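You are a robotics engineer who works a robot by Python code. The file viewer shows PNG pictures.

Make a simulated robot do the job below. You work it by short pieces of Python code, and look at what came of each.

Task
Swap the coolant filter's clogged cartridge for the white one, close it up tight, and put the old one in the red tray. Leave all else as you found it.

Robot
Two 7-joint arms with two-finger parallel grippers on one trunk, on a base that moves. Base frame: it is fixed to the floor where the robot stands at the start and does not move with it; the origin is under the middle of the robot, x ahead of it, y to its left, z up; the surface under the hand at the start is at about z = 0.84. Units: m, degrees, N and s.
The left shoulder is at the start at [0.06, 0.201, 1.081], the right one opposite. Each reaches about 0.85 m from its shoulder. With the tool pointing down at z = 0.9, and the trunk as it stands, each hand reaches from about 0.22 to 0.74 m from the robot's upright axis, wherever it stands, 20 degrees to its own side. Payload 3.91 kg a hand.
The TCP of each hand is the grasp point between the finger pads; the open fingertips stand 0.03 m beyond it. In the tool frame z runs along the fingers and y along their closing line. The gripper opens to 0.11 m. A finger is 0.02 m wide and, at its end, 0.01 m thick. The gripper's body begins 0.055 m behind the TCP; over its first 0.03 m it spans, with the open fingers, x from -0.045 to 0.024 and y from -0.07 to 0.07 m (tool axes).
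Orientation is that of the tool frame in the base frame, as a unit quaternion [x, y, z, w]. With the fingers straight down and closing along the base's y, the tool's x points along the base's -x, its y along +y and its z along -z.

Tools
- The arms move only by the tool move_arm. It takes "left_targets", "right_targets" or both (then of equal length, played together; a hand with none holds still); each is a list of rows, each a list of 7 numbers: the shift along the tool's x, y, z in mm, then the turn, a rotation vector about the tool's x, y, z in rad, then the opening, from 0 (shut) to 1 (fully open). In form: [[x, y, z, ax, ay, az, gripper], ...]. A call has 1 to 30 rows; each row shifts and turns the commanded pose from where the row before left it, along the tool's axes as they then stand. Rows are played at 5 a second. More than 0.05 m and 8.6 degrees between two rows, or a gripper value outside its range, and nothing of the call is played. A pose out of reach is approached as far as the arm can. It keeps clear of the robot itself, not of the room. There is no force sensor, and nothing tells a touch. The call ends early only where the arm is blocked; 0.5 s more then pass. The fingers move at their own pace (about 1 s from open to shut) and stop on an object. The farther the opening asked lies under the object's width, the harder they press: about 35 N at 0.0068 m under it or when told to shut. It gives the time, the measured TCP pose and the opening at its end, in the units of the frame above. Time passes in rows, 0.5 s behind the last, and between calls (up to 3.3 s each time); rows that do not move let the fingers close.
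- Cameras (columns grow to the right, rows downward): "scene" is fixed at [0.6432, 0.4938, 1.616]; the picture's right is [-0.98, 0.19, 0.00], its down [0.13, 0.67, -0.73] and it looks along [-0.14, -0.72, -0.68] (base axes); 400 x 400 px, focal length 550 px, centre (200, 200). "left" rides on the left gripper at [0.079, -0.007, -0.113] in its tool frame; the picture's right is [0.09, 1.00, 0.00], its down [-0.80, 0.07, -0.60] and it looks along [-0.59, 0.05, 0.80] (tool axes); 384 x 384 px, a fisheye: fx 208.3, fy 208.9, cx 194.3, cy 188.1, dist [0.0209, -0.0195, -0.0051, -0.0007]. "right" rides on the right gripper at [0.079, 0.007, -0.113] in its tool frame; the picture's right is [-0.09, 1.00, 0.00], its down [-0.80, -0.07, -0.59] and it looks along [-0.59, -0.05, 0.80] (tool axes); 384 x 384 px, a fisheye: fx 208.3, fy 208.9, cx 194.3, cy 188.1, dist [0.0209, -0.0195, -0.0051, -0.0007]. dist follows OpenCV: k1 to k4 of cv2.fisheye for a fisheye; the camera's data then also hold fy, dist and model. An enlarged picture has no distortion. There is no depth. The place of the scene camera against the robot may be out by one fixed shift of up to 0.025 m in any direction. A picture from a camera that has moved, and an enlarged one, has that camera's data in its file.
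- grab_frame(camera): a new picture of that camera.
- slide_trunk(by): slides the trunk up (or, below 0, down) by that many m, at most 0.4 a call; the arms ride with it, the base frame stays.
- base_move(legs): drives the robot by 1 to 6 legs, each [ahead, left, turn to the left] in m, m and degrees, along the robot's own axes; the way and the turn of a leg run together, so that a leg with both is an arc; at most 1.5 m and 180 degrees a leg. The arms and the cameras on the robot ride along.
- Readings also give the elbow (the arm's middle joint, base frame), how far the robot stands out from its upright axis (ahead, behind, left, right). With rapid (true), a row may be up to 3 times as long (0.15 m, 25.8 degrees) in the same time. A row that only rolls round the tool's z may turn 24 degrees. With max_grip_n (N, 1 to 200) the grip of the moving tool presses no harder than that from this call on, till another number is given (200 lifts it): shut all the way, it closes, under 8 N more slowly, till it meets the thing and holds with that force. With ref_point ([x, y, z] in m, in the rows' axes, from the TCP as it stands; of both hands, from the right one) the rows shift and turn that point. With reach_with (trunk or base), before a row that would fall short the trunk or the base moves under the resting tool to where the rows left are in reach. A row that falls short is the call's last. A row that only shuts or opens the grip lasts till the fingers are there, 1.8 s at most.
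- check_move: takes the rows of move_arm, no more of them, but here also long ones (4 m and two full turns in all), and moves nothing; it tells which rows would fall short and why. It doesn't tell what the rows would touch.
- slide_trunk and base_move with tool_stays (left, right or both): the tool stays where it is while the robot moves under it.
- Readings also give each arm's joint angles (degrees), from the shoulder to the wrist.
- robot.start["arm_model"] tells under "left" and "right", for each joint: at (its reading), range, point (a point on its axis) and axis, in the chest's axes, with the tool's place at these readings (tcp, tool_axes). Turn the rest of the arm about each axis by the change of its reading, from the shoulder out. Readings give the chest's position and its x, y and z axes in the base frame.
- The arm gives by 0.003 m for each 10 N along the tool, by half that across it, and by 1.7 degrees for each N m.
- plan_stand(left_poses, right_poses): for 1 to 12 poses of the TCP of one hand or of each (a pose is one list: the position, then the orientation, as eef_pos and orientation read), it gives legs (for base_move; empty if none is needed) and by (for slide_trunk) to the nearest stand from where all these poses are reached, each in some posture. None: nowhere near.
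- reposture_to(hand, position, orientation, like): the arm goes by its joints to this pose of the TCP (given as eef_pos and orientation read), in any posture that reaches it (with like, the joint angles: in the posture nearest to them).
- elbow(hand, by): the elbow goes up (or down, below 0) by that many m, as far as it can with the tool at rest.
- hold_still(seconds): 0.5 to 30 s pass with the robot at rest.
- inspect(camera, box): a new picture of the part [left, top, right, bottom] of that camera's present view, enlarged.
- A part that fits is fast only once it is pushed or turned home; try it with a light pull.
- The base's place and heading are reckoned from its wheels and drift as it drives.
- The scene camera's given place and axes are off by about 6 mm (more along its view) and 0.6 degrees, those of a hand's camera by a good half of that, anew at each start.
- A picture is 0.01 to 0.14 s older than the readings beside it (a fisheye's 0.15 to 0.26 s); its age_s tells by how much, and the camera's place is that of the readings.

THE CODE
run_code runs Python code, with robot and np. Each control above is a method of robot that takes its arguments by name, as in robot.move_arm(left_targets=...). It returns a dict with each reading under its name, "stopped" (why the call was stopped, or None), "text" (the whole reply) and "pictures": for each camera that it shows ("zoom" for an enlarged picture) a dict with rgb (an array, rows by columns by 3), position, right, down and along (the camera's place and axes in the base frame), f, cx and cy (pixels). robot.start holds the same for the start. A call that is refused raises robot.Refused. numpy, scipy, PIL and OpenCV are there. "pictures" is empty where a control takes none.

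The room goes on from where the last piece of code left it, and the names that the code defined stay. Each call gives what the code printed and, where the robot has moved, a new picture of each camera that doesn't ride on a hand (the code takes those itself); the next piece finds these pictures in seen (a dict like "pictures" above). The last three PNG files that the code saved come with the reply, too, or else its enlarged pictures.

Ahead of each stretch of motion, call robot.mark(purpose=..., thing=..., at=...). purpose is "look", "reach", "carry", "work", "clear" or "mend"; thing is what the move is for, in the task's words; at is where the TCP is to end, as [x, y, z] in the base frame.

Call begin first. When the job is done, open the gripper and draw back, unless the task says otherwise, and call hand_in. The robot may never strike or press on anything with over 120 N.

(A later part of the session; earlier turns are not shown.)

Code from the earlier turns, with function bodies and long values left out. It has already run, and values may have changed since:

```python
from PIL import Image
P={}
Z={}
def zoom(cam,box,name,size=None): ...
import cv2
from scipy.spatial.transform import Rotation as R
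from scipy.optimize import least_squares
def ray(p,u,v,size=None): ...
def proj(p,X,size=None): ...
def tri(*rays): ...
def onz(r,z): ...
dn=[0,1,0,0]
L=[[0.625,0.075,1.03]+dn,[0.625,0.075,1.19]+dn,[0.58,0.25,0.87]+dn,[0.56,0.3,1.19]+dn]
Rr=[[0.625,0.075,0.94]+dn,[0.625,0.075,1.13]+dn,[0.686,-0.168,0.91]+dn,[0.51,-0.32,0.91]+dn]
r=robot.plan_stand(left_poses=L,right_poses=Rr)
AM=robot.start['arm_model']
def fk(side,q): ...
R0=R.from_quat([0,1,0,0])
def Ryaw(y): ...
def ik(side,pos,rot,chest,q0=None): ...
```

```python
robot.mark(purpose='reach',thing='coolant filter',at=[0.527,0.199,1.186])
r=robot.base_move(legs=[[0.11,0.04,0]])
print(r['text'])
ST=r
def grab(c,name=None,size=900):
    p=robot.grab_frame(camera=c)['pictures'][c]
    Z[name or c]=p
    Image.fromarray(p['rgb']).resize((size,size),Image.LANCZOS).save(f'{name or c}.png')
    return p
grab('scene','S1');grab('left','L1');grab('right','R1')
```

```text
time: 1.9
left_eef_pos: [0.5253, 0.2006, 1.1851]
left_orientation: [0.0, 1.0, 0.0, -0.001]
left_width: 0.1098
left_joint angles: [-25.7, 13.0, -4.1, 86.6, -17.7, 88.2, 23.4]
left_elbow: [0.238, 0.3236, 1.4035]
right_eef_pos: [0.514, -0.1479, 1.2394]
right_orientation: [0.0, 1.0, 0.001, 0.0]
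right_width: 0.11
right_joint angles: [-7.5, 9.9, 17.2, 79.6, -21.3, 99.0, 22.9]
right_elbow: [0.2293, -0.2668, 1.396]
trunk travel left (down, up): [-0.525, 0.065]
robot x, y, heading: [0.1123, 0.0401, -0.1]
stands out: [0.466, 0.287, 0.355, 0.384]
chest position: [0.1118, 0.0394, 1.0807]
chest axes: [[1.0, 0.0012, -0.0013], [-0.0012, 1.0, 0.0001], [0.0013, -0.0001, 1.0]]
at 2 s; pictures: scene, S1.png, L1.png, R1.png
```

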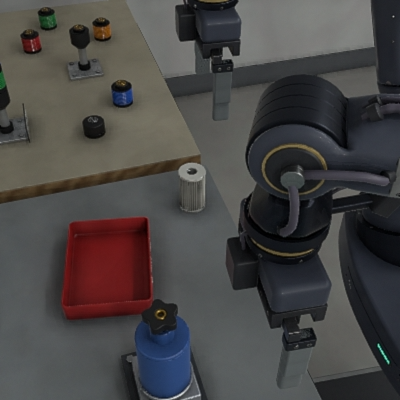

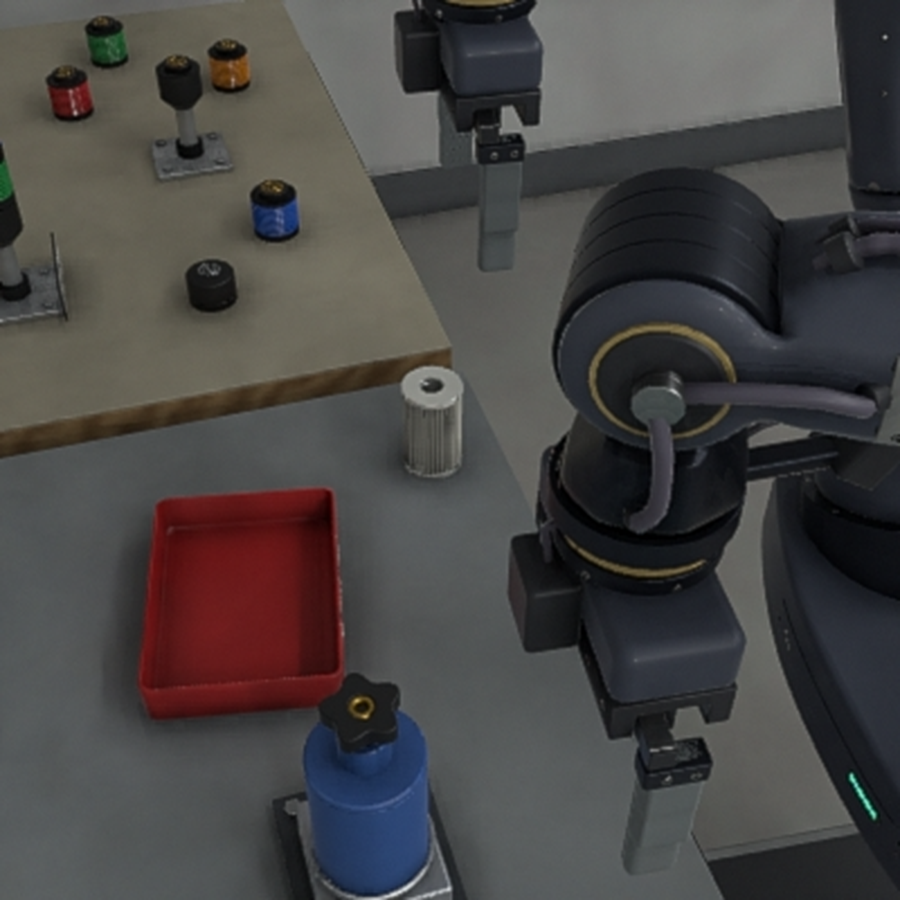

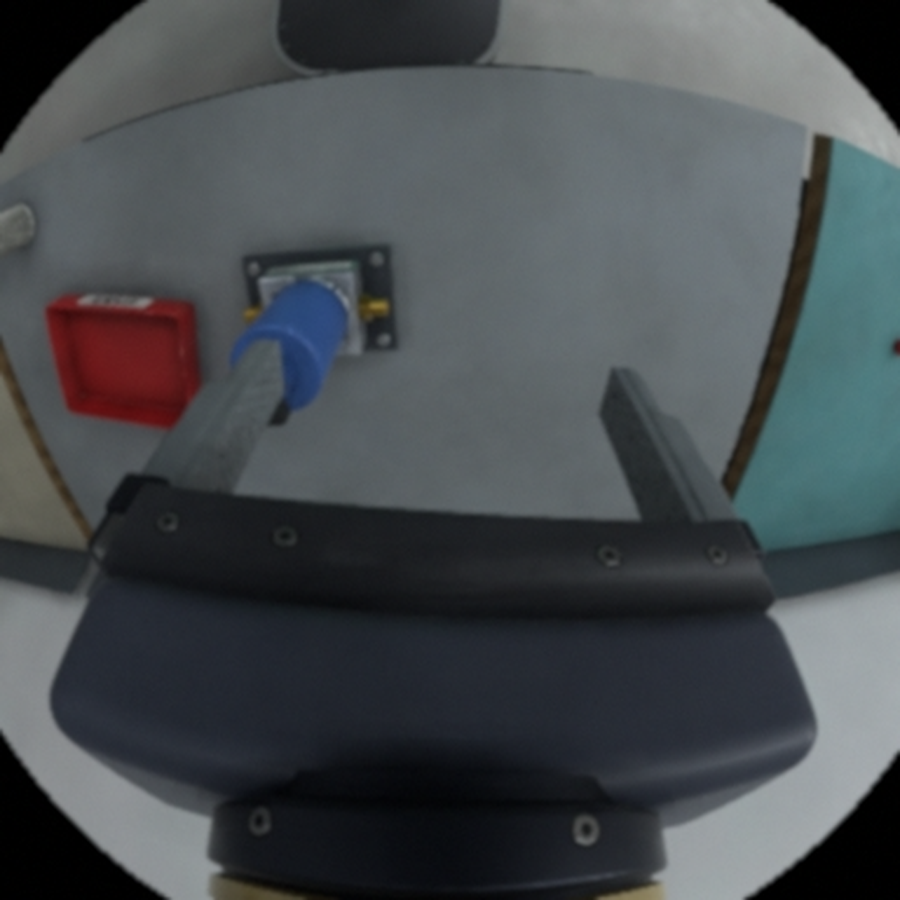

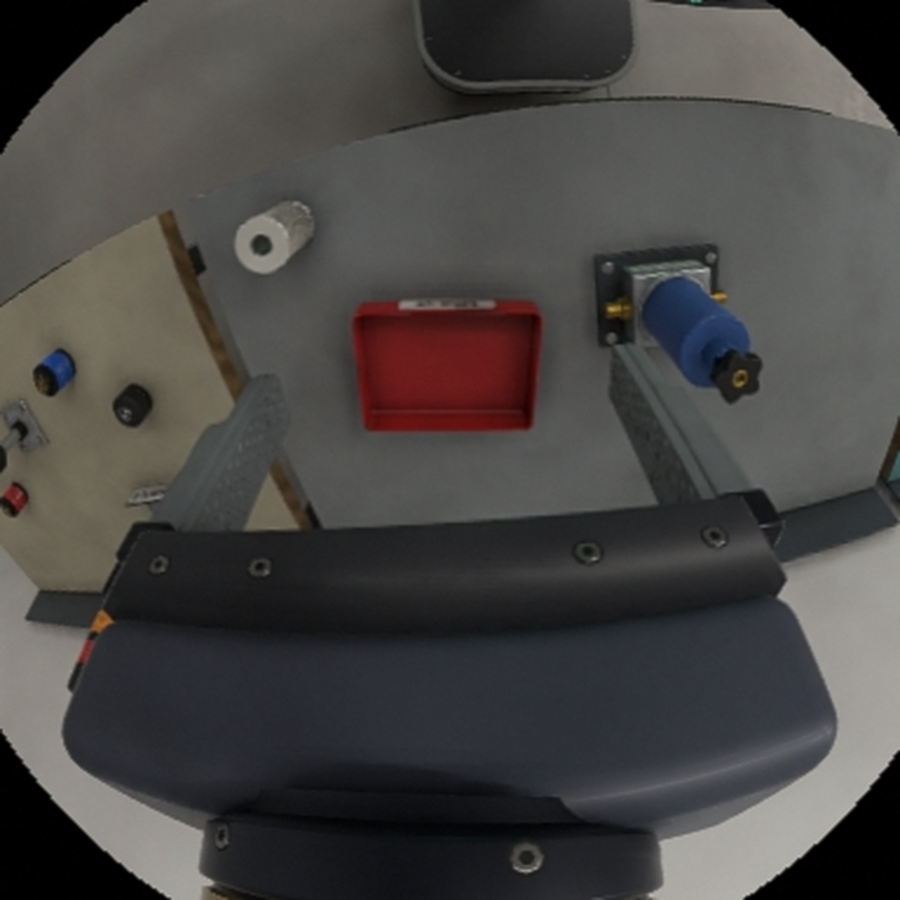

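```python
zoom('right',[248,96,332,180],'r1_f',1000)
zoom('left',[94,96,178,180],'l1_f',1000)
zoom('right',[92,74,144,126],'r1_c',1000)
```

```text
r1_f (384, 384, 3) {'position': array([ 0.4346, -0.141 ,  1.3525]), 'right': array([0.0867, 0.9963, 0.0011]), 'down': array([ 0.8015, -0.0703,  0.594 ]), 'along': array([ 0.5918, -0.0506, -0.8045]), 'f': 664.5, 'cx': -175.4, 'cy': 391.6, 'age_s': 0.206}
l1_f (384, 384, 3) {'position': array([0.4499, 0.1934, 1.2982]), 'right': array([-0.0884,  0.9961, -0.0008]), 'down': array([0.8028, 0.0717, 0.5919]), 'along': array([ 0.5896,  0.0518, -0.806 ]), 'f': 796.9, 'cx': 446.3, 'cy': 411.6, 'age_s': 0.206}
r1_c (384, 384, 3) {'position': array([ 0.4346, -0.141 ,  1.3525]), 'right': array([0.0867, 0.9963, 0.0011]), 'down': array([ 0.8015, -0.0703,  0.594 ]), 'along': array([ 0.5918, -0.0506, -0.8045]), 'f': 1080.7, 'cx': 652.6, 'cy': 720.6, 'age_s': 0.206}
at 2 s; pictures: r1_f.png, l1_f.png, r1_c.png
```

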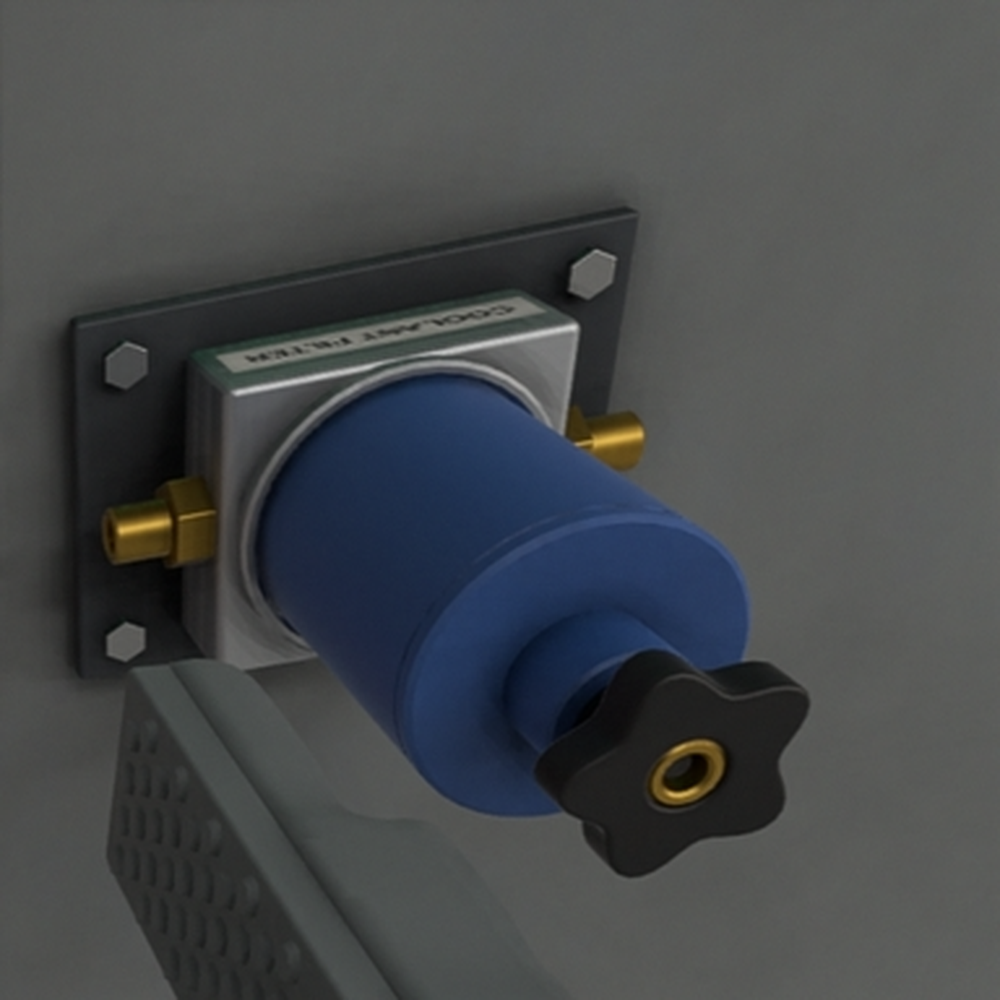

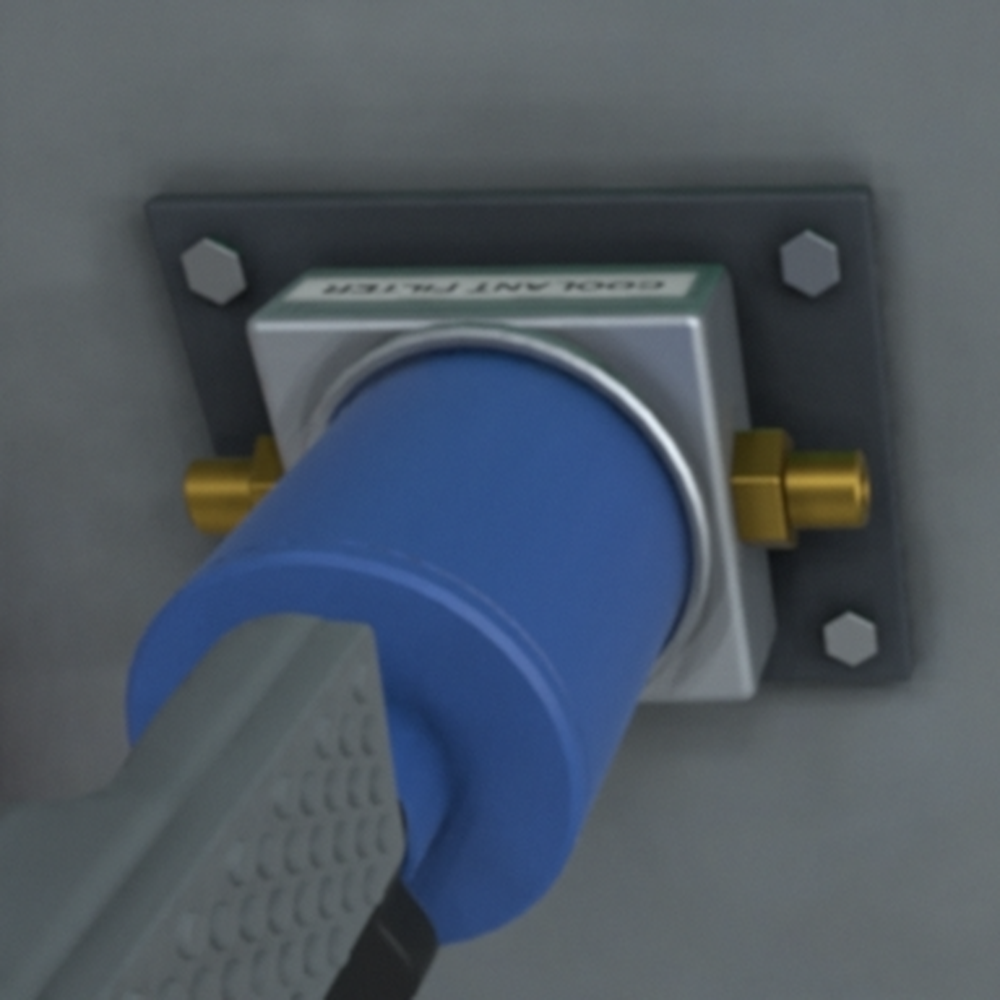

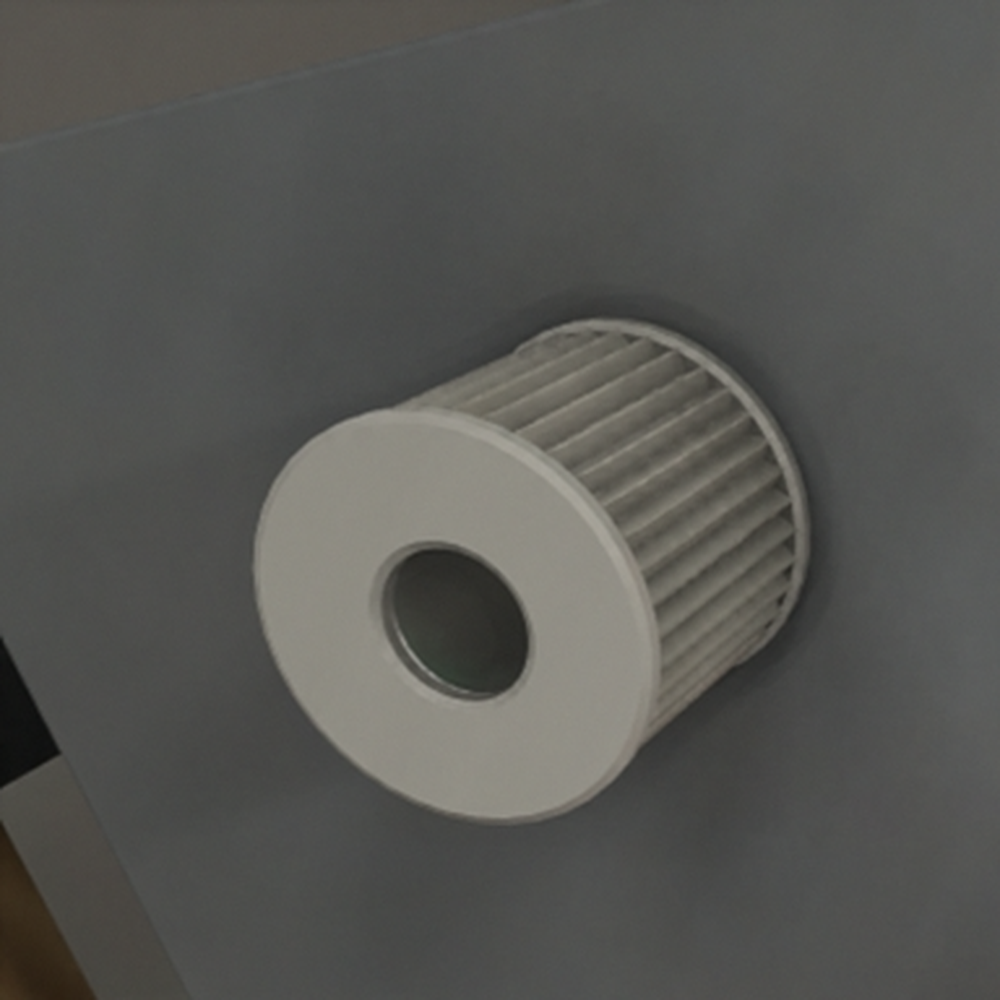

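```python
zoom('scene',[260,328,330,398],'s1_lf',1000)
zoom('scene',[186,56,256,126],'s1_rf',1000)
zoom('scene',[110,296,214,400],'s1_f',1000)
```

```text
s1_lf (400, 400, 3) {'position': array([0.6432, 0.4938, 1.616 ]), 'right': array([-0.9819,  0.1896,  0.    ]), 'down': array([ 0.1297,  0.6715, -0.7296]), 'along': array([-0.1383, -0.7164, -0.6839]), 'f': 3140.0, 'cx': -342.9, 'cy': -731.4, 'age_s': 0.036}
s1_rf (400, 400, 3) {'position': array([0.6432, 0.4938, 1.616 ]), 'right': array([-0.9819,  0.1896,  0.    ]), 'down': array([ 0.1297,  0.6715, -0.7296]), 'along': array([-0.1383, -0.7164, -0.6839]), 'f': 3140.0, 'cx': 80.0, 'cy': 822.9, 'age_s': 0.036}
s1_f (400, 400, 3) {'position': array([0.6432, 0.4938, 1.616 ]), 'right': array([-0.9819,  0.1896,  0.    ]), 'down': array([ 0.1297,  0.6715, -0.7296]), 'along': array([-0.1383, -0.7164, -0.6839]), 'f': 2113.4, 'cx': 346.2, 'cy': -369.2, 'age_s': 0.036}
at 2 s; pictures: s1_lf.png, s1_rf.png, s1_f.png
```

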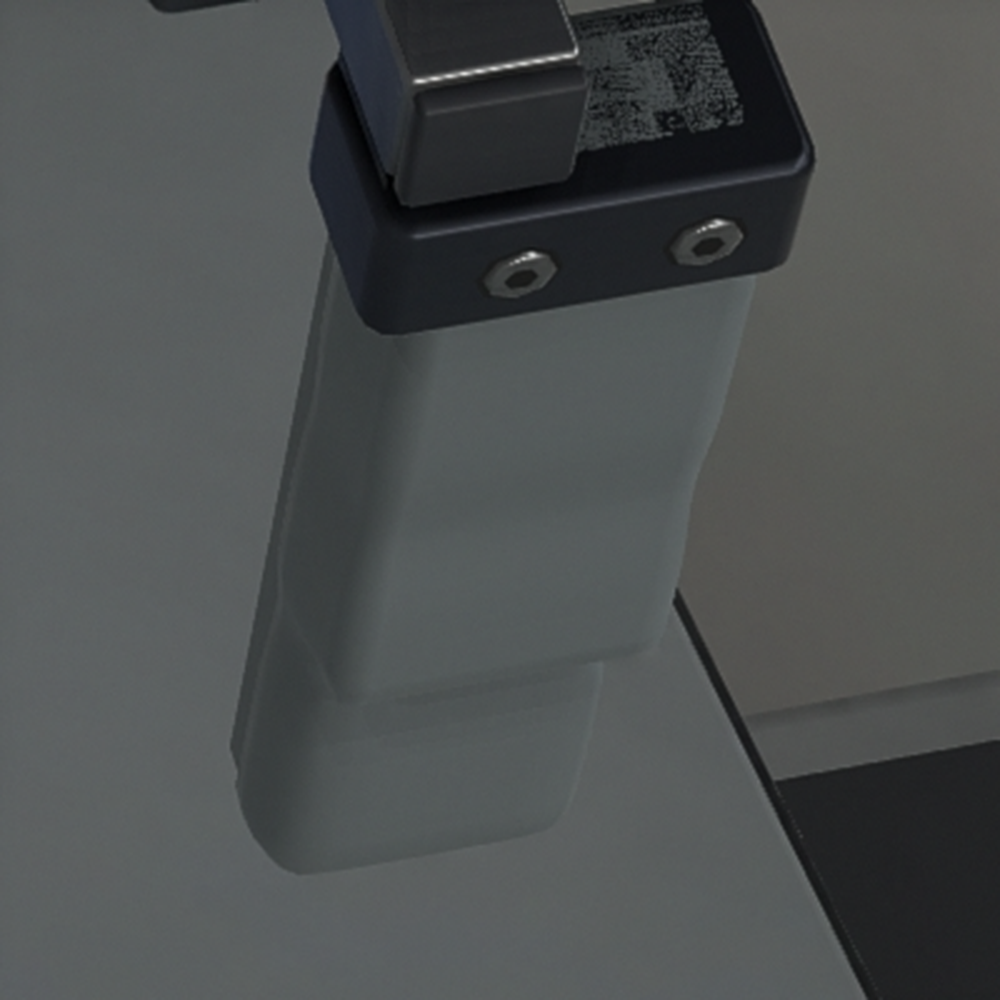

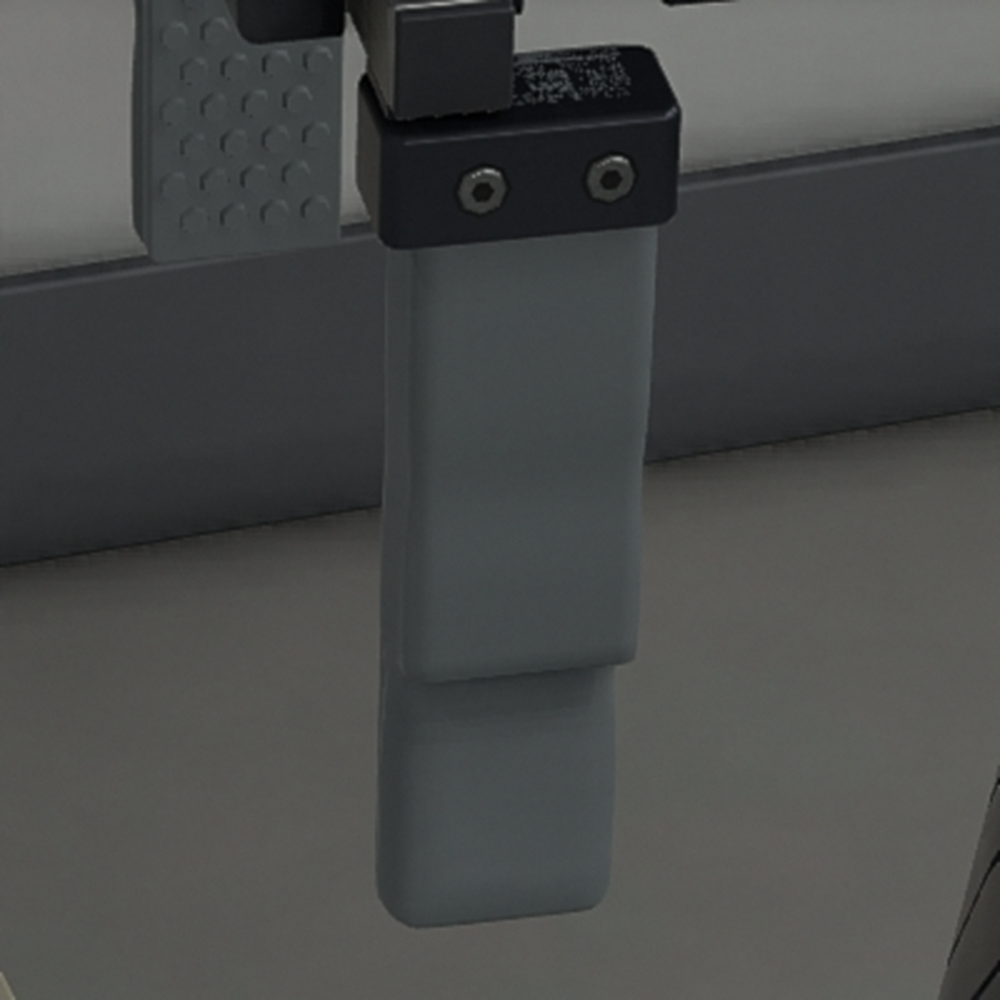

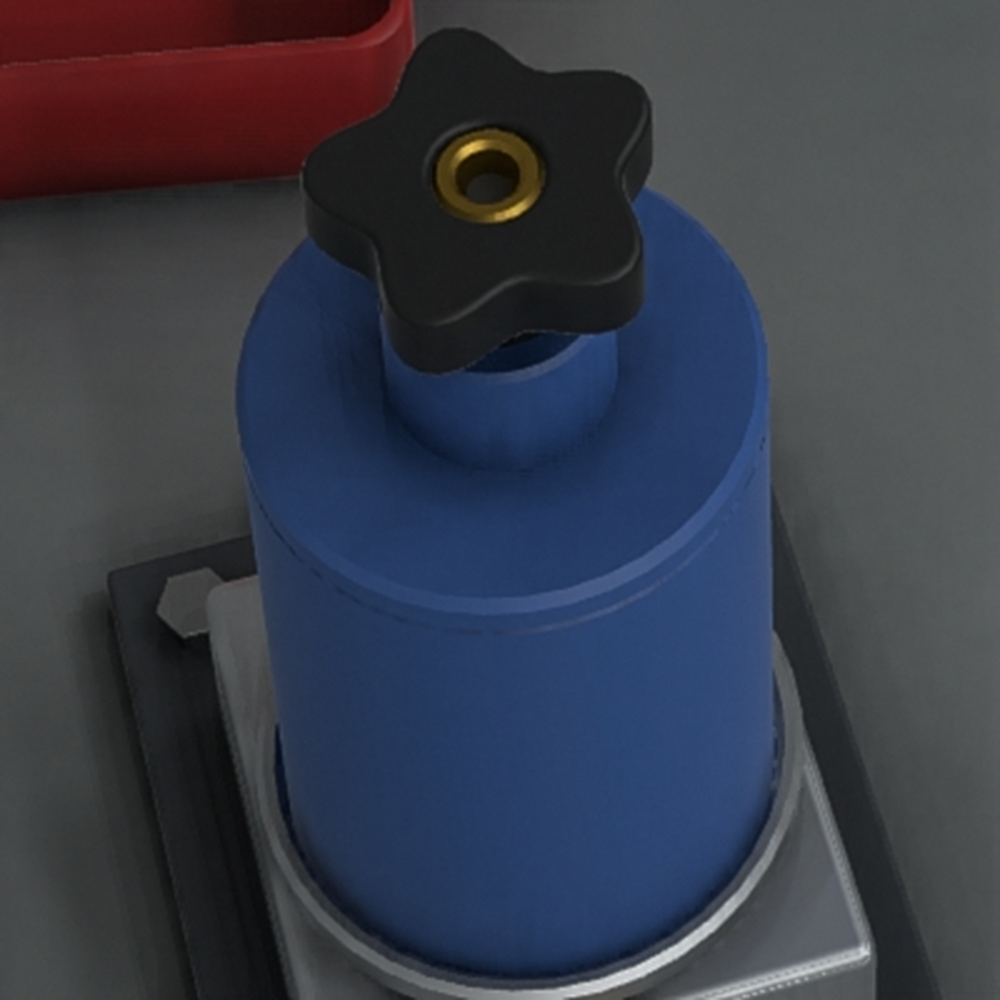

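```python
def pose(st,side): return np.array(st[side+'_eef_pos']),R.from_quat(st[side+'_orientation'])
META={}  # picture name -> (camera, state, epoch)
for n in ['l_f']: META[n]=('left',robot.start,0)
for n in ['r_f','r_c','r_k','r_t']: META[n]=('right',robot.start,0)
for n in ['s_f','s_k','s_c','s_t','s1_f','s1_lf','s1_rf']: META[n]=('scene',ST,1)
META['l1_f']=('left',ST,1);META['r1_f']=('right',ST,1);META['r1_c']=('right',ST,1)
OBS=[('l_f','b1',302,104,384),('l_f','b2',81,106,384),('l_f','b4',310,224,384),
('r_f','b1',194.5,113.5,384),('r_k','knob',511,574,900),('r_c','cart',431,542,900),
('s_k','knob',434,368,900),('s_c','cart',451,228,900),('s1_f','knob',489,174,1000),('s1_f','b3',195,602,1000),
('r1_f','b1',593,275,1000),('r1_f','b2',127,367,1000),('r1_f','b3',126,642,1000),('r1_f','knob',688,772,1000),
('l1_f','b1',810,265,1000),('l1_f','b2',213,272,1000),('l1_f','b4',851,640,1000),('r1_c','cart',451,621,1000),
('l1_f','c1',696,320,1000),('l1_f','c2',251,324,1000),('l1_f','c4',750,697,1000),('r1_f','c1',578,326,1000),('r1_f','c2',235,392,1000),('s1_f','c1',867,951,1000),('s1_f','c3',211,594,1000),
]
for i,(s,r_) in enumerate([((735,88),(82,268)),((147,127),(112,666)),((85,768),(741,663)),((772,716),(803,264))]):
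    pass
# known tool points seen by scene
KN=[('s1_lf','left',[0,0.064,0.03],425,852,1000,12),('s1_rf','right',[0,0.064,0.03],497,919,1000,10),('s1_rf','right',[0,-0.055,0.03],245,252,1000,10)]
def corr(p,cam,x):
    # x: 6 params (shift m, rotvec) in the camera's own axes
    A=np.array([p['right'],p['down'],p['along']]).T
    U,_,Vt=np.linalg.svd(A);A=U@Vt
    A2=A@R.from_rotvec(x[3:]).as_matrix()
    q=dict(p);q['position']=p['position']+A@x[:3];q['right'],q['down'],q['along']=A2.T
    return q
CI={'scene':0,'left':6,'right':12}
def unpack(x):
    cx,cy,yaw,zb,a,b,zc,h,zk=x[21:30]
    Rm=R.from_euler('z',yaw).as_matrix();c=np.array([cx,cy,0])
    pts={}
    for n,(i,j) in {'1':(-1,1),'2':(-1,-1),'3':(1,-1),'4':(1,1)}.items():
        pts['b'+n]=c+Rm@np.array([i*a,j*b,zb]);pts['c'+n]=c+Rm@np.array([i*h,j*h,zc])
    pts['knob']=np.array([cx+x[33],cy+x[34],zk]);pts['cart']=x[30:33]
    return pts
def res(x,verbose=False):
    pts=unpack(x);out=[]
    for n,k,u,v,s in OBS:
        cam,st,ep=META[n];p=corr(Z[n],cam,x[CI[cam]:CI[cam]+6]);X=pts[k].copy()
        if ep==0: X=R.from_euler('z',x[20]).apply(X)+np.r_[x[18:20],0]
        o,d=ray(p,u,v,s);e=np.cross(X-o,d)
        sg=0.0005 if k[0]!='c' or k=='cart' else 0.001
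        if verbose: print(n,k,round(np.linalg.norm(e)*1000,2))
        out+=list(e/sg)
    for n,side,pt,u,v,s,sg in KN:
        cam,st,ep=META[n];p=corr(Z[n],cam,x[CI[cam]:CI[cam]+6]);t,rot=pose(st,side);X=t+rot.apply(pt)
        o,d=ray(p,u,v,s);e=np.cross(X-o,d)
        if verbose: print(n,side,round(np.linalg.norm(e)*1000,2))
        out+=list(e/(sg*1e-4))
    out+=list(x[0:3]/0.014)+list(x[3:6]/0.007)
    for i in (6,12): out+=list(x[i:i+3]/0.0025)+list(x[i+3:i+6]/0.004)
    out+=list(x[18:20]/0.003)+[x[20]/0.003]+list(x[33:35]/0.0003)
    return np.array(out)
x0=np.r_[np.zeros(21),0.625,0.075,0.1,0.853,0.04,0.06,0.875,0.044,1.03,0.51,-0.32,0.927,0,0]
s=least_squares(res,x0,x_scale=0.001);X=s.x
res(X,True);cov=np.linalg.inv(s.jac.T@s.jac)
print(X[:18].reshape(3,6),X[18:21],X[21:30],X[30:],np.sqrt(np.diag(cov))[21:],sep='\n')
```

```text
l_f b1 0.86
l_f b2 0.3
l_f b4 0.31
r_f b1 0.69
r_k knob 0.23
r_c cart 0.25
s_k knob 0.15
s_c cart 0.06
s1_f knob 0.13
s1_f b3 0.13
r1_f b1 0.83
r1_f b2 0.44
r1_f b3 0.39
r1_f knob 0.37
l1_f b1 0.48
l1_f b2 0.42
l1_f b4 0.67
r1_c cart 0.3
l1_f c1 2.03
l1_f c2 1.29
l1_f c4 2.24
r1_f c1 1.6
r1_f c2 1.6
s1_f c1 1.98
s1_f c3 1.26
s1_lf left 0.89
s1_rf right 0.44
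s1_rf right 0.34
[[-0.0103 -0.0017 -0.0024  0.0036  0.0014 -0.0042]
 [ 0.0029 -0.0007  0.0003 -0.0019  0.0031  0.0031]
 [ 0.0002 -0.0009  0.0001  0.002   0.0037  0.0033]]
[0.0011 0.0012 0.0001]
[0.623  0.0792 0.1023 0.8537 0.0419 0.0618 0.8863 0.0418 1.038 ]
[ 0.5108 -0.3218  0.9265 -0.0002  0.0001]
[0.0011 0.0015 0.0033 0.0032 0.0003 0.0004 0.003  0.0004 0.0022 0.0013
 0.0036 0.0036 0.0003 0.0003]
at 2 s; pictures: none, as the robot has not moved
```

```python
from PIL import ImageDraw
def C(n):
    cam=META[n][0];return corr(Z[n],cam,X[CI[cam]:CI[cam]+6])
AX=X[21:23].copy();ZK=X[29]
for n,s_,uvs in [('s_k',900,[(378,154),(660,240),(640,510),(335,586),(162,370)]),('s_k',900,[(505,215),(625,368),(475,520),(265,462),(290,268)]),('r1_f',1000,[(670,676),(807,700),(772,825),(622,872),(550,785)])]:
    for uv in uvs:
        d=onz(ray(C(n),*uv,s_),ZK)[:2]-AX
        print(n,round(np.hypot(*d),4),round(np.degrees(np.arctan2(d[1],d[0])),1))
def circ(c,r,z,n=90):
    t=np.linspace(0,2*np.pi,n);return np.c_[c[0]+r*np.cos(t),c[1]+r*np.sin(t),np.full(n,z)]
def overlay(n,curves,size=1000,out=None,p=None):
    p=p or C(n)
    im=Image.fromarray(Z[n]['rgb']).resize((size,size),Image.LANCZOS);d=ImageDraw.Draw(im)
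    for i,cv in enumerate(curves):
        uv=proj(p,cv,size);col=['yellow','lime','cyan','magenta','red','white'][i%6]
        for a in uv: d.ellipse([a[0]-1,a[1]-1,a[0]+1,a[1]+1],fill=col)
    im.save(out or n+'_o.png')
def fitcirc(obs,c0,r0,z0,fixc=True):
    def f(v):
        c=c0 if fixc else v[2:4]
        return np.array([np.linalg.norm(onz(ray(C(n),u,w,s_),v[1])[:2]-c)-v[0] for n,s_,uvs in obs for u,w in uvs])*1000
    s=least_squares(f,[r0,z0]+([] if fixc else list(c0)),x_scale=0.001);return s.x,s.fun.round(1)
print('bowl top',fitcirc([('s1_f',1000,[(237,400),(769,370),(500,612),(300,243),(700,220),(350,570),(680,555)])],AX,0.036,0.99))
print('neck base',fitcirc([('s1_f',1000,[(386,392),(617,375),(505,470),(430,450),(580,442)])],AX,0.016,0.99))
print('neck top',fitcirc([('s1_f',1000,[(500,384),(560,366),(590,342)])],AX,0.016,1.01))
print('ring',fitcirc([('s1_f',1000,[(258,770),(803,740),(540,998),(340,935),(720,925)])],AX,0.04,0.89))
print('cart top',fitcirc([('s_c',900,[(256,240),(644,240),(450,110),(450,362)])],X[30:32],0.026,0.926))
print('cart bot',fitcirc([('s_c',900,[(268,700),(637,695),(450,819),(330,785),(570,790)])],X[30:32],0.026,0.84))
print('cart bore',fitcirc([('s_c',900,[(378,235),(523,235),(450,188),(450,279)])],X[30:32],0.01,0.926))
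print('knob bore',fitcirc([('s_k',900,[(388,372),(479,370),(434,332),(434,410)])],AX,0.004,1.036))
print('knob side',[ (z,np.linalg.norm(onz(ray(C('s_k'),335,657,900),z)[:2]-AX)) for z in (1.028,1.026,1.024)])
```

```text
s_k 0.0243 -86.4
s_k 0.0246 -156.3
s_k 0.0247 131.1
s_k 0.0243 62.1
s_k 0.0241 -9.8
s_k 0.0178 -120.6
s_k 0.0176 168.8
s_k 0.017 95.7
s_k 0.0175 25.0
s_k 0.0171 -49.7
r1_f 0.0244 -157.2
r1_f 0.0243 127.2
r1_f 0.0261 57.1
r1_f 0.024 -15.0
r1_f 0.0269 -89.4
bowl top (array([0.0367, 0.991 ]), array([-0.3,  0.2, -0. , -0.2,  0.3, -1. ,  1.1]))
neck base (array([0.016 , 0.9926]), array([ 0. , -0. ,  0. , -0.3,  0.2]))
neck top (array([0.0167, 1.0141]), array([-0.,  0., -0.]))
ring (array([0.041 , 0.8931]), array([-0.2,  0.2, -0.2, -0.3,  0.5]))
cart top (array([0.0272, 0.9256]), array([ 0. , -0.2,  0.1,  0.1]))
cart bot (array([0.0271, 0.8381]), array([ 0.3, -0.3,  0.1, -0.1, -0. ]))
cart bore (array([0.01  , 0.9256]), array([ 0.2,  0.1, -0.1, -0.1]))
knob bore (array([0.0042, 1.0373]), array([-0.4,  0.2,  0.1,  0. ]))
knob side [(1.028, np.float64(0.025086383654475308)), (1.026, np.float64(0.023900131991249726)), (1.024, np.float64(0.02272929300949235))]
at 2 s; pictures: none, as the robot has not moved
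```

```python
from scipy.interpolate import PchipInterpolator
# commanded state: x,y,z,yaw(deg),grip ; tool always pointing down
CMD={'left':np.array([0.5262,0.1997,1.1853,0.0,1.0]),'right':np.array([0.5140,-0.1482,1.2397,0.0,1.0])}
LOG=[]
def rows_from(side,path):
    cur=CMD[side].copy();rows=[]
    for w in path:
        d=Ryaw(cur[3]).inv().apply(np.array(w[:3])-cur[:3])*1000
        rows.append([float(d[0]),float(d[1]),float(d[2]),0.0,0.0,float(-np.radians(w[3]-cur[3])),float(np.clip(w[4],0,1))]);cur=np.array(w,float)
    return rows
def ease(n,ramp=2):
    v=np.array([min(1,(i+1)/(ramp+1),(n-i)/(ramp+1)) for i in range(n)]);return np.cumsum(v)/v.sum()
def path(side,wps,step=0.035,dyaw=8.4,n=None,ramp=2,start=None):
    W=np.array([CMD[side] if start is None else start]+[list(w) for w in wps],float)
    seg=np.maximum(np.maximum(np.linalg.norm(np.diff(W[:,:3],axis=0),axis=1)/step,np.abs(np.diff(W[:,3]))/dyaw),1e-3)
    t=np.r_[0,np.cumsum(seg)];f=PchipInterpolator(t,W) if len(W)>2 else (lambda s:W[0]+np.outer(s/t[-1],W[1]-W[0]))
    m=n or max(1,int(np.ceil(t[-1])))
    while True:
        Pth=f(ease(m,ramp)*t[-1]);D=np.diff(np.vstack([W[0],Pth]),axis=0)
        if n or (np.linalg.norm(D[:,:3],axis=1).max()<=min(0.049,step*1.25) and np.abs(D[:,3]).max()<=dyaw+0.1): return [p for p in Pth]
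        m+=1
def yaw_of(rot):
    e=(rot*R0.inv());v=e.apply([1,0,0]);return np.degrees(np.arctan2(v[1],v[0]))
def report(r,sides):
    for s_ in sides:
        p,rot=pose(r,s_);c=CMD[s_];e=(rot*Ryaw(c[3]).inv()).as_rotvec(degrees=True)
        print(s_,'cmd',c,'err mm',((p-c[:3])*1000).round(1),'rot err',e.round(2),'w',r[s_+'_width'],'q',r[s_+'_joint angles'])
    print('t',r['time'],'stopped',r['stopped'],'chest',r['chest position'])
def play(left=None,right=None,**kw):
    global ST
    a={};n=max(len(left or []),len(right or []))
    for s_,p in (('left',left),('right',right)):
        if p: p+= [p[-1]]*(n-len(p)); a[s_+'_targets']=rows_from(s_,p)
    r=robot.move_arm(**a,**kw);ST=r
    for s_,p in (('left',left),('right',right)):
        if p: CMD[s_]=np.array(p[-1],float)
    LOG.append((r['time'],{k:v.copy() for k,v in CMD.items()},{k:v for k,v in r.items() if k!='pictures'}))
    report(r,[s_ for s_,p in (('left',left),('right',right)) if p])
    if r['stopped']: print(r['text'])
    return r
def chk(side,p):
    print(robot.check_move(**{side+'_targets':rows_from(side,p)})['text'])
def zat(cam,Xp,half,name,size=900):
    p=robot.grab_frame(camera=cam)['pictures'][cam]
    uv=proj(corr(p,cam,X[CI[cam]:CI[cam]+6]),Xp)[0];W=p['rgb'].shape[1]
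    l=int(np.clip(uv[0]-half,0,W-2*half));t=int(np.clip(uv[1]-half,0,W-2*half))
    r=robot.inspect(camera=cam,box=[l,t,l+2*half,t+2*half]);Z[name]=r['pictures']['zoom'];META[name]=(cam,ST,1)
    Image.fromarray(Z[name]['rgb']).resize((size,size),Image.LANCZOS).save(name+'.png')
    return Z[name]
pl=path('left',[[0.60,0.11,1.15,-110,0.85],[AX[0],AX[1],1.095,-175.5,0.68]])
print(len(pl));chk('left',pl)
```

```text
23
every row is in reach
at 2 s; pictures: scene
```

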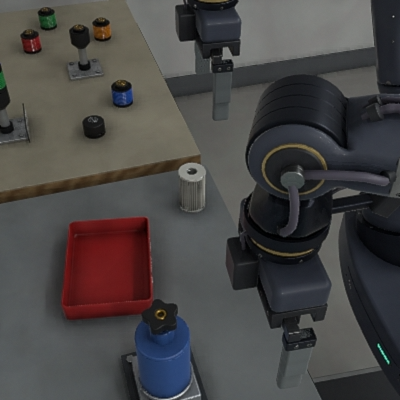

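```python
robot.mark(purpose='reach',thing='knob of the coolant filter',at=[AX[0],AX[1],1.048])
play(left=pl)
zat('left',[AX[0],AX[1],1.0],55,'l2_f',1000)
zat('right',[AX[0],AX[1],1.05],40,'r2_k',1000)
zat('scene',[AX[0],AX[1],1.05],55,'s2_k',1000)
```

```text
left cmd [   0.623     0.0792    1.095  -175.5       0.68  ] err mm [-0.8  1.5 -0.8] rot err [0.11 0.12 0.09] w 0.0749 q [-11.8, 41.4, 26.3, 71.8, -33.8, 83.8, -133.8]
t 7.4 stopped None chest [0.1123, 0.0391, 1.0807]
at 7 s; pictures: scene, l2_f.png, r2_k.png, s2_k.png
```

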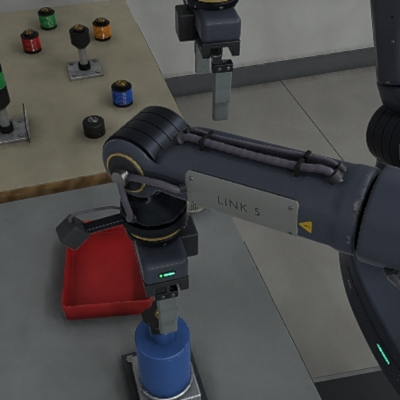

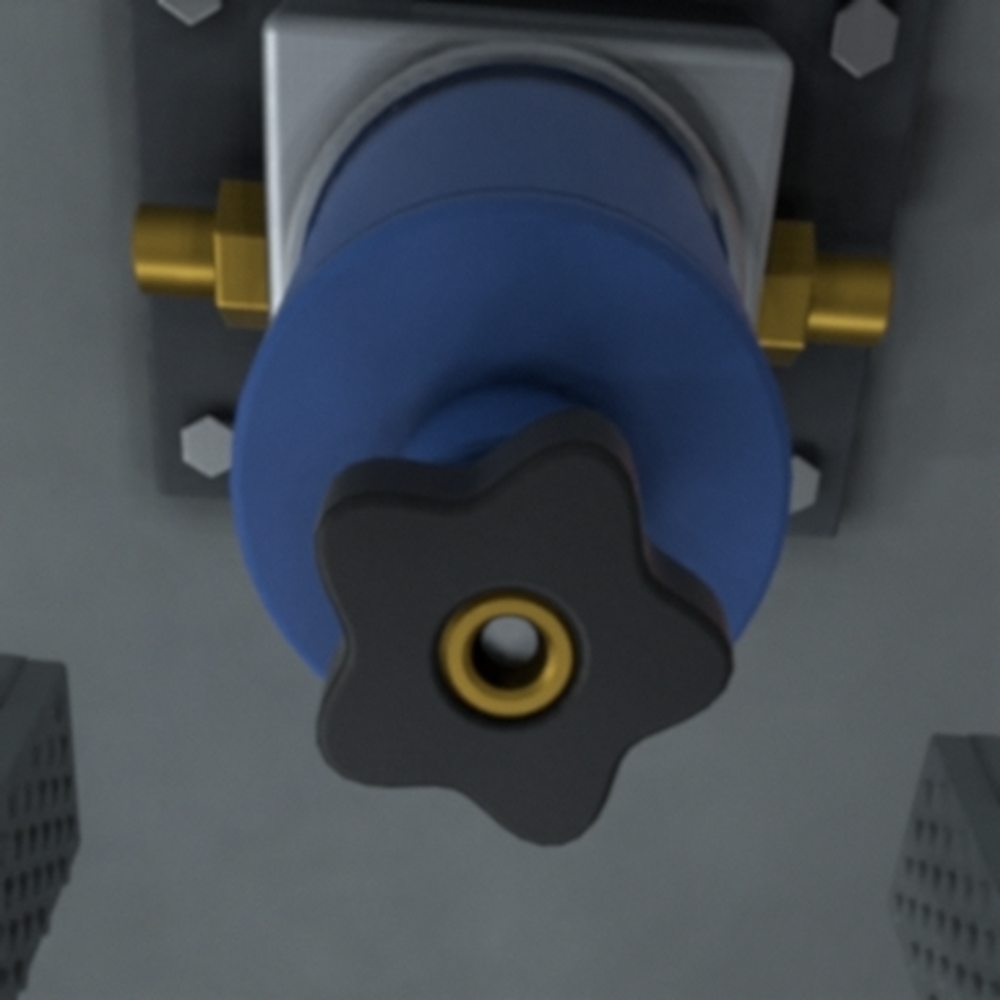

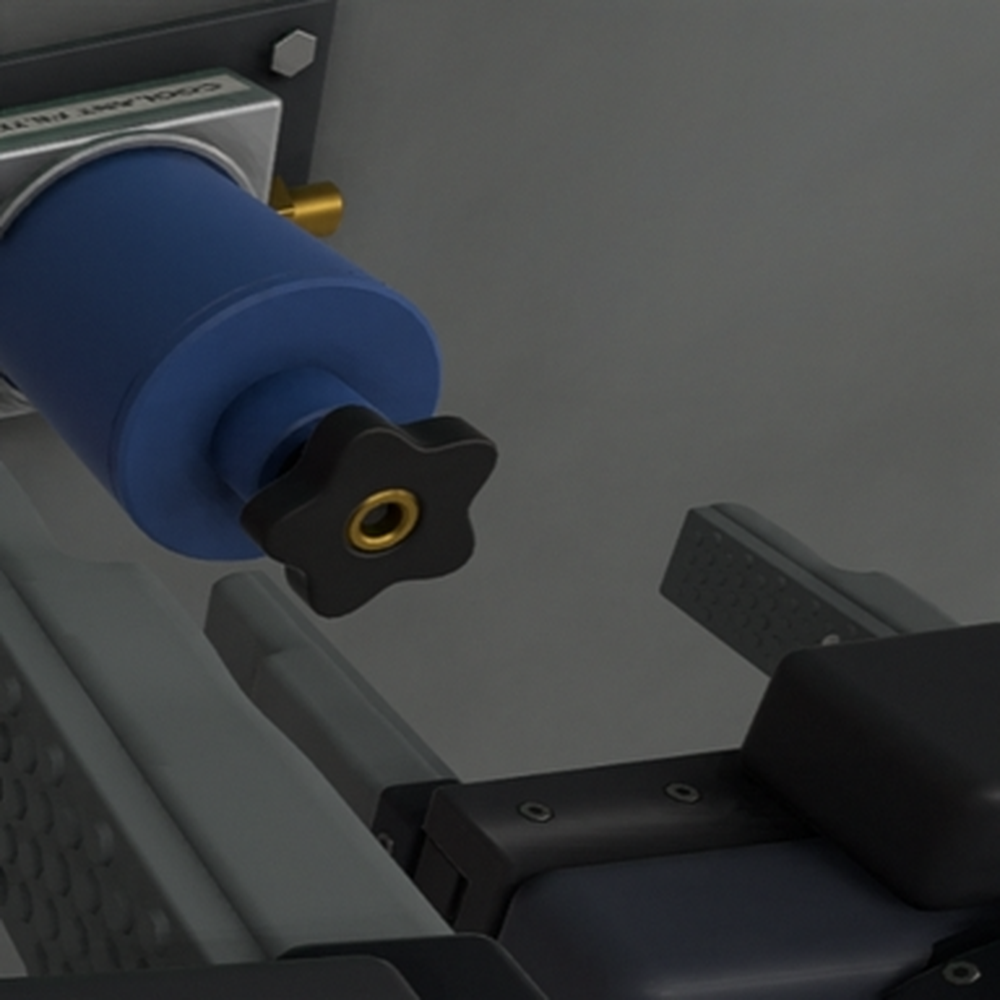

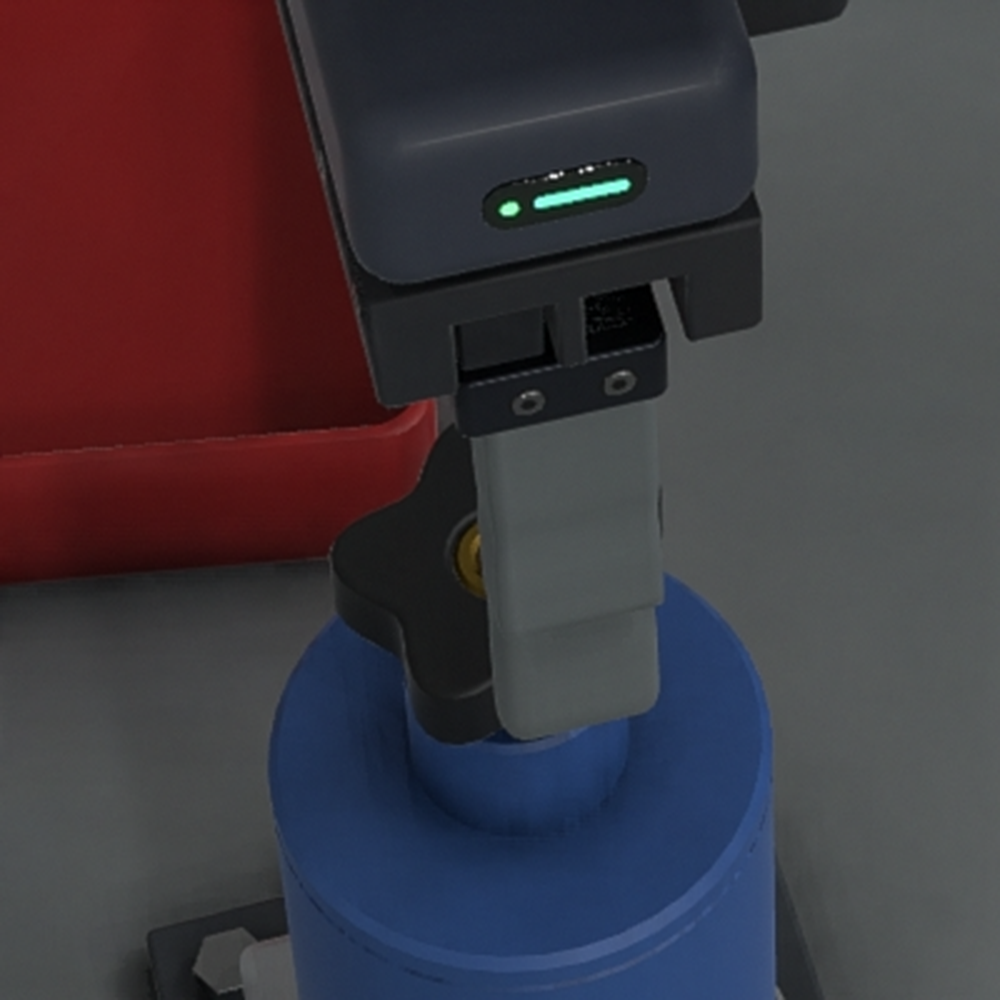

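```python
for n in META:
    cam,st,ep=META[n]
    if cam!='scene':
        t,rot=pose(st,cam);p=Z[n];print(n,rot.inv().apply(p['position']-t),rot.inv().apply(p['along']),rot.inv().apply(p['right']))
print(robot.grab_frame(camera='left')['text'])
zoom('left',[120,130,270,280],'l2_t',1100);META['l2_t']=('left',ST,1)
```

```text
l_f [ 0.0774 -0.0051 -0.1127] [-0.5934  0.0546  0.803 ] [ 0.0904  0.9959 -0.0009]
r_f [ 0.0801  0.0072 -0.1115] [-0.5916 -0.0532  0.8044] [-0.0883  0.9961  0.0011]
r_c [ 0.0801  0.0072 -0.1115] [-0.5916 -0.0532  0.8044] [-0.0883  0.9961  0.0011]
r_k [ 0.0801  0.0072 -0.1115] [-0.5916 -0.0532  0.8044] [-0.0883  0.9961  0.0011]
r_t [ 0.0801  0.0072 -0.1115] [-0.5916 -0.0532  0.8044] [-0.0883  0.9961  0.0011]
l1_f [ 0.0756 -0.0072 -0.1129] [-0.5912  0.0518  0.8048] [0.0884 0.9961 0.001 ]
r1_f [ 0.0794  0.0071 -0.1131] [-0.5918 -0.0522  0.8044] [-0.0867  0.9963  0.0009]
r1_c [ 0.0794  0.0071 -0.1131] [-0.5918 -0.0522  0.8044] [-0.0867  0.9963  0.0009]
l2_f [ 0.0805 -0.0068 -0.1126] [-0.5931  0.0543  0.8033] [ 0.0873  0.9962 -0.0028]
r2_k [ 0.0794  0.0071 -0.1132] [-0.5916 -0.0519  0.8045] [-0.0866  0.9963  0.0007]
taken
l2_t (384, 384, 3) {'position': array([0.7021, 0.0937, 1.2067]), 'right': array([ 0.1667, -0.986 ,  0.0006]), 'down': array([-0.7912, -0.1335,  0.5969]), 'along': array([-0.5885, -0.1   , -0.8023]), 'f': 477.2, 'cx': 189.8, 'cy': 145.5, 'age_s': 0.195}
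at 7 s; pictures: l2_t.png
```

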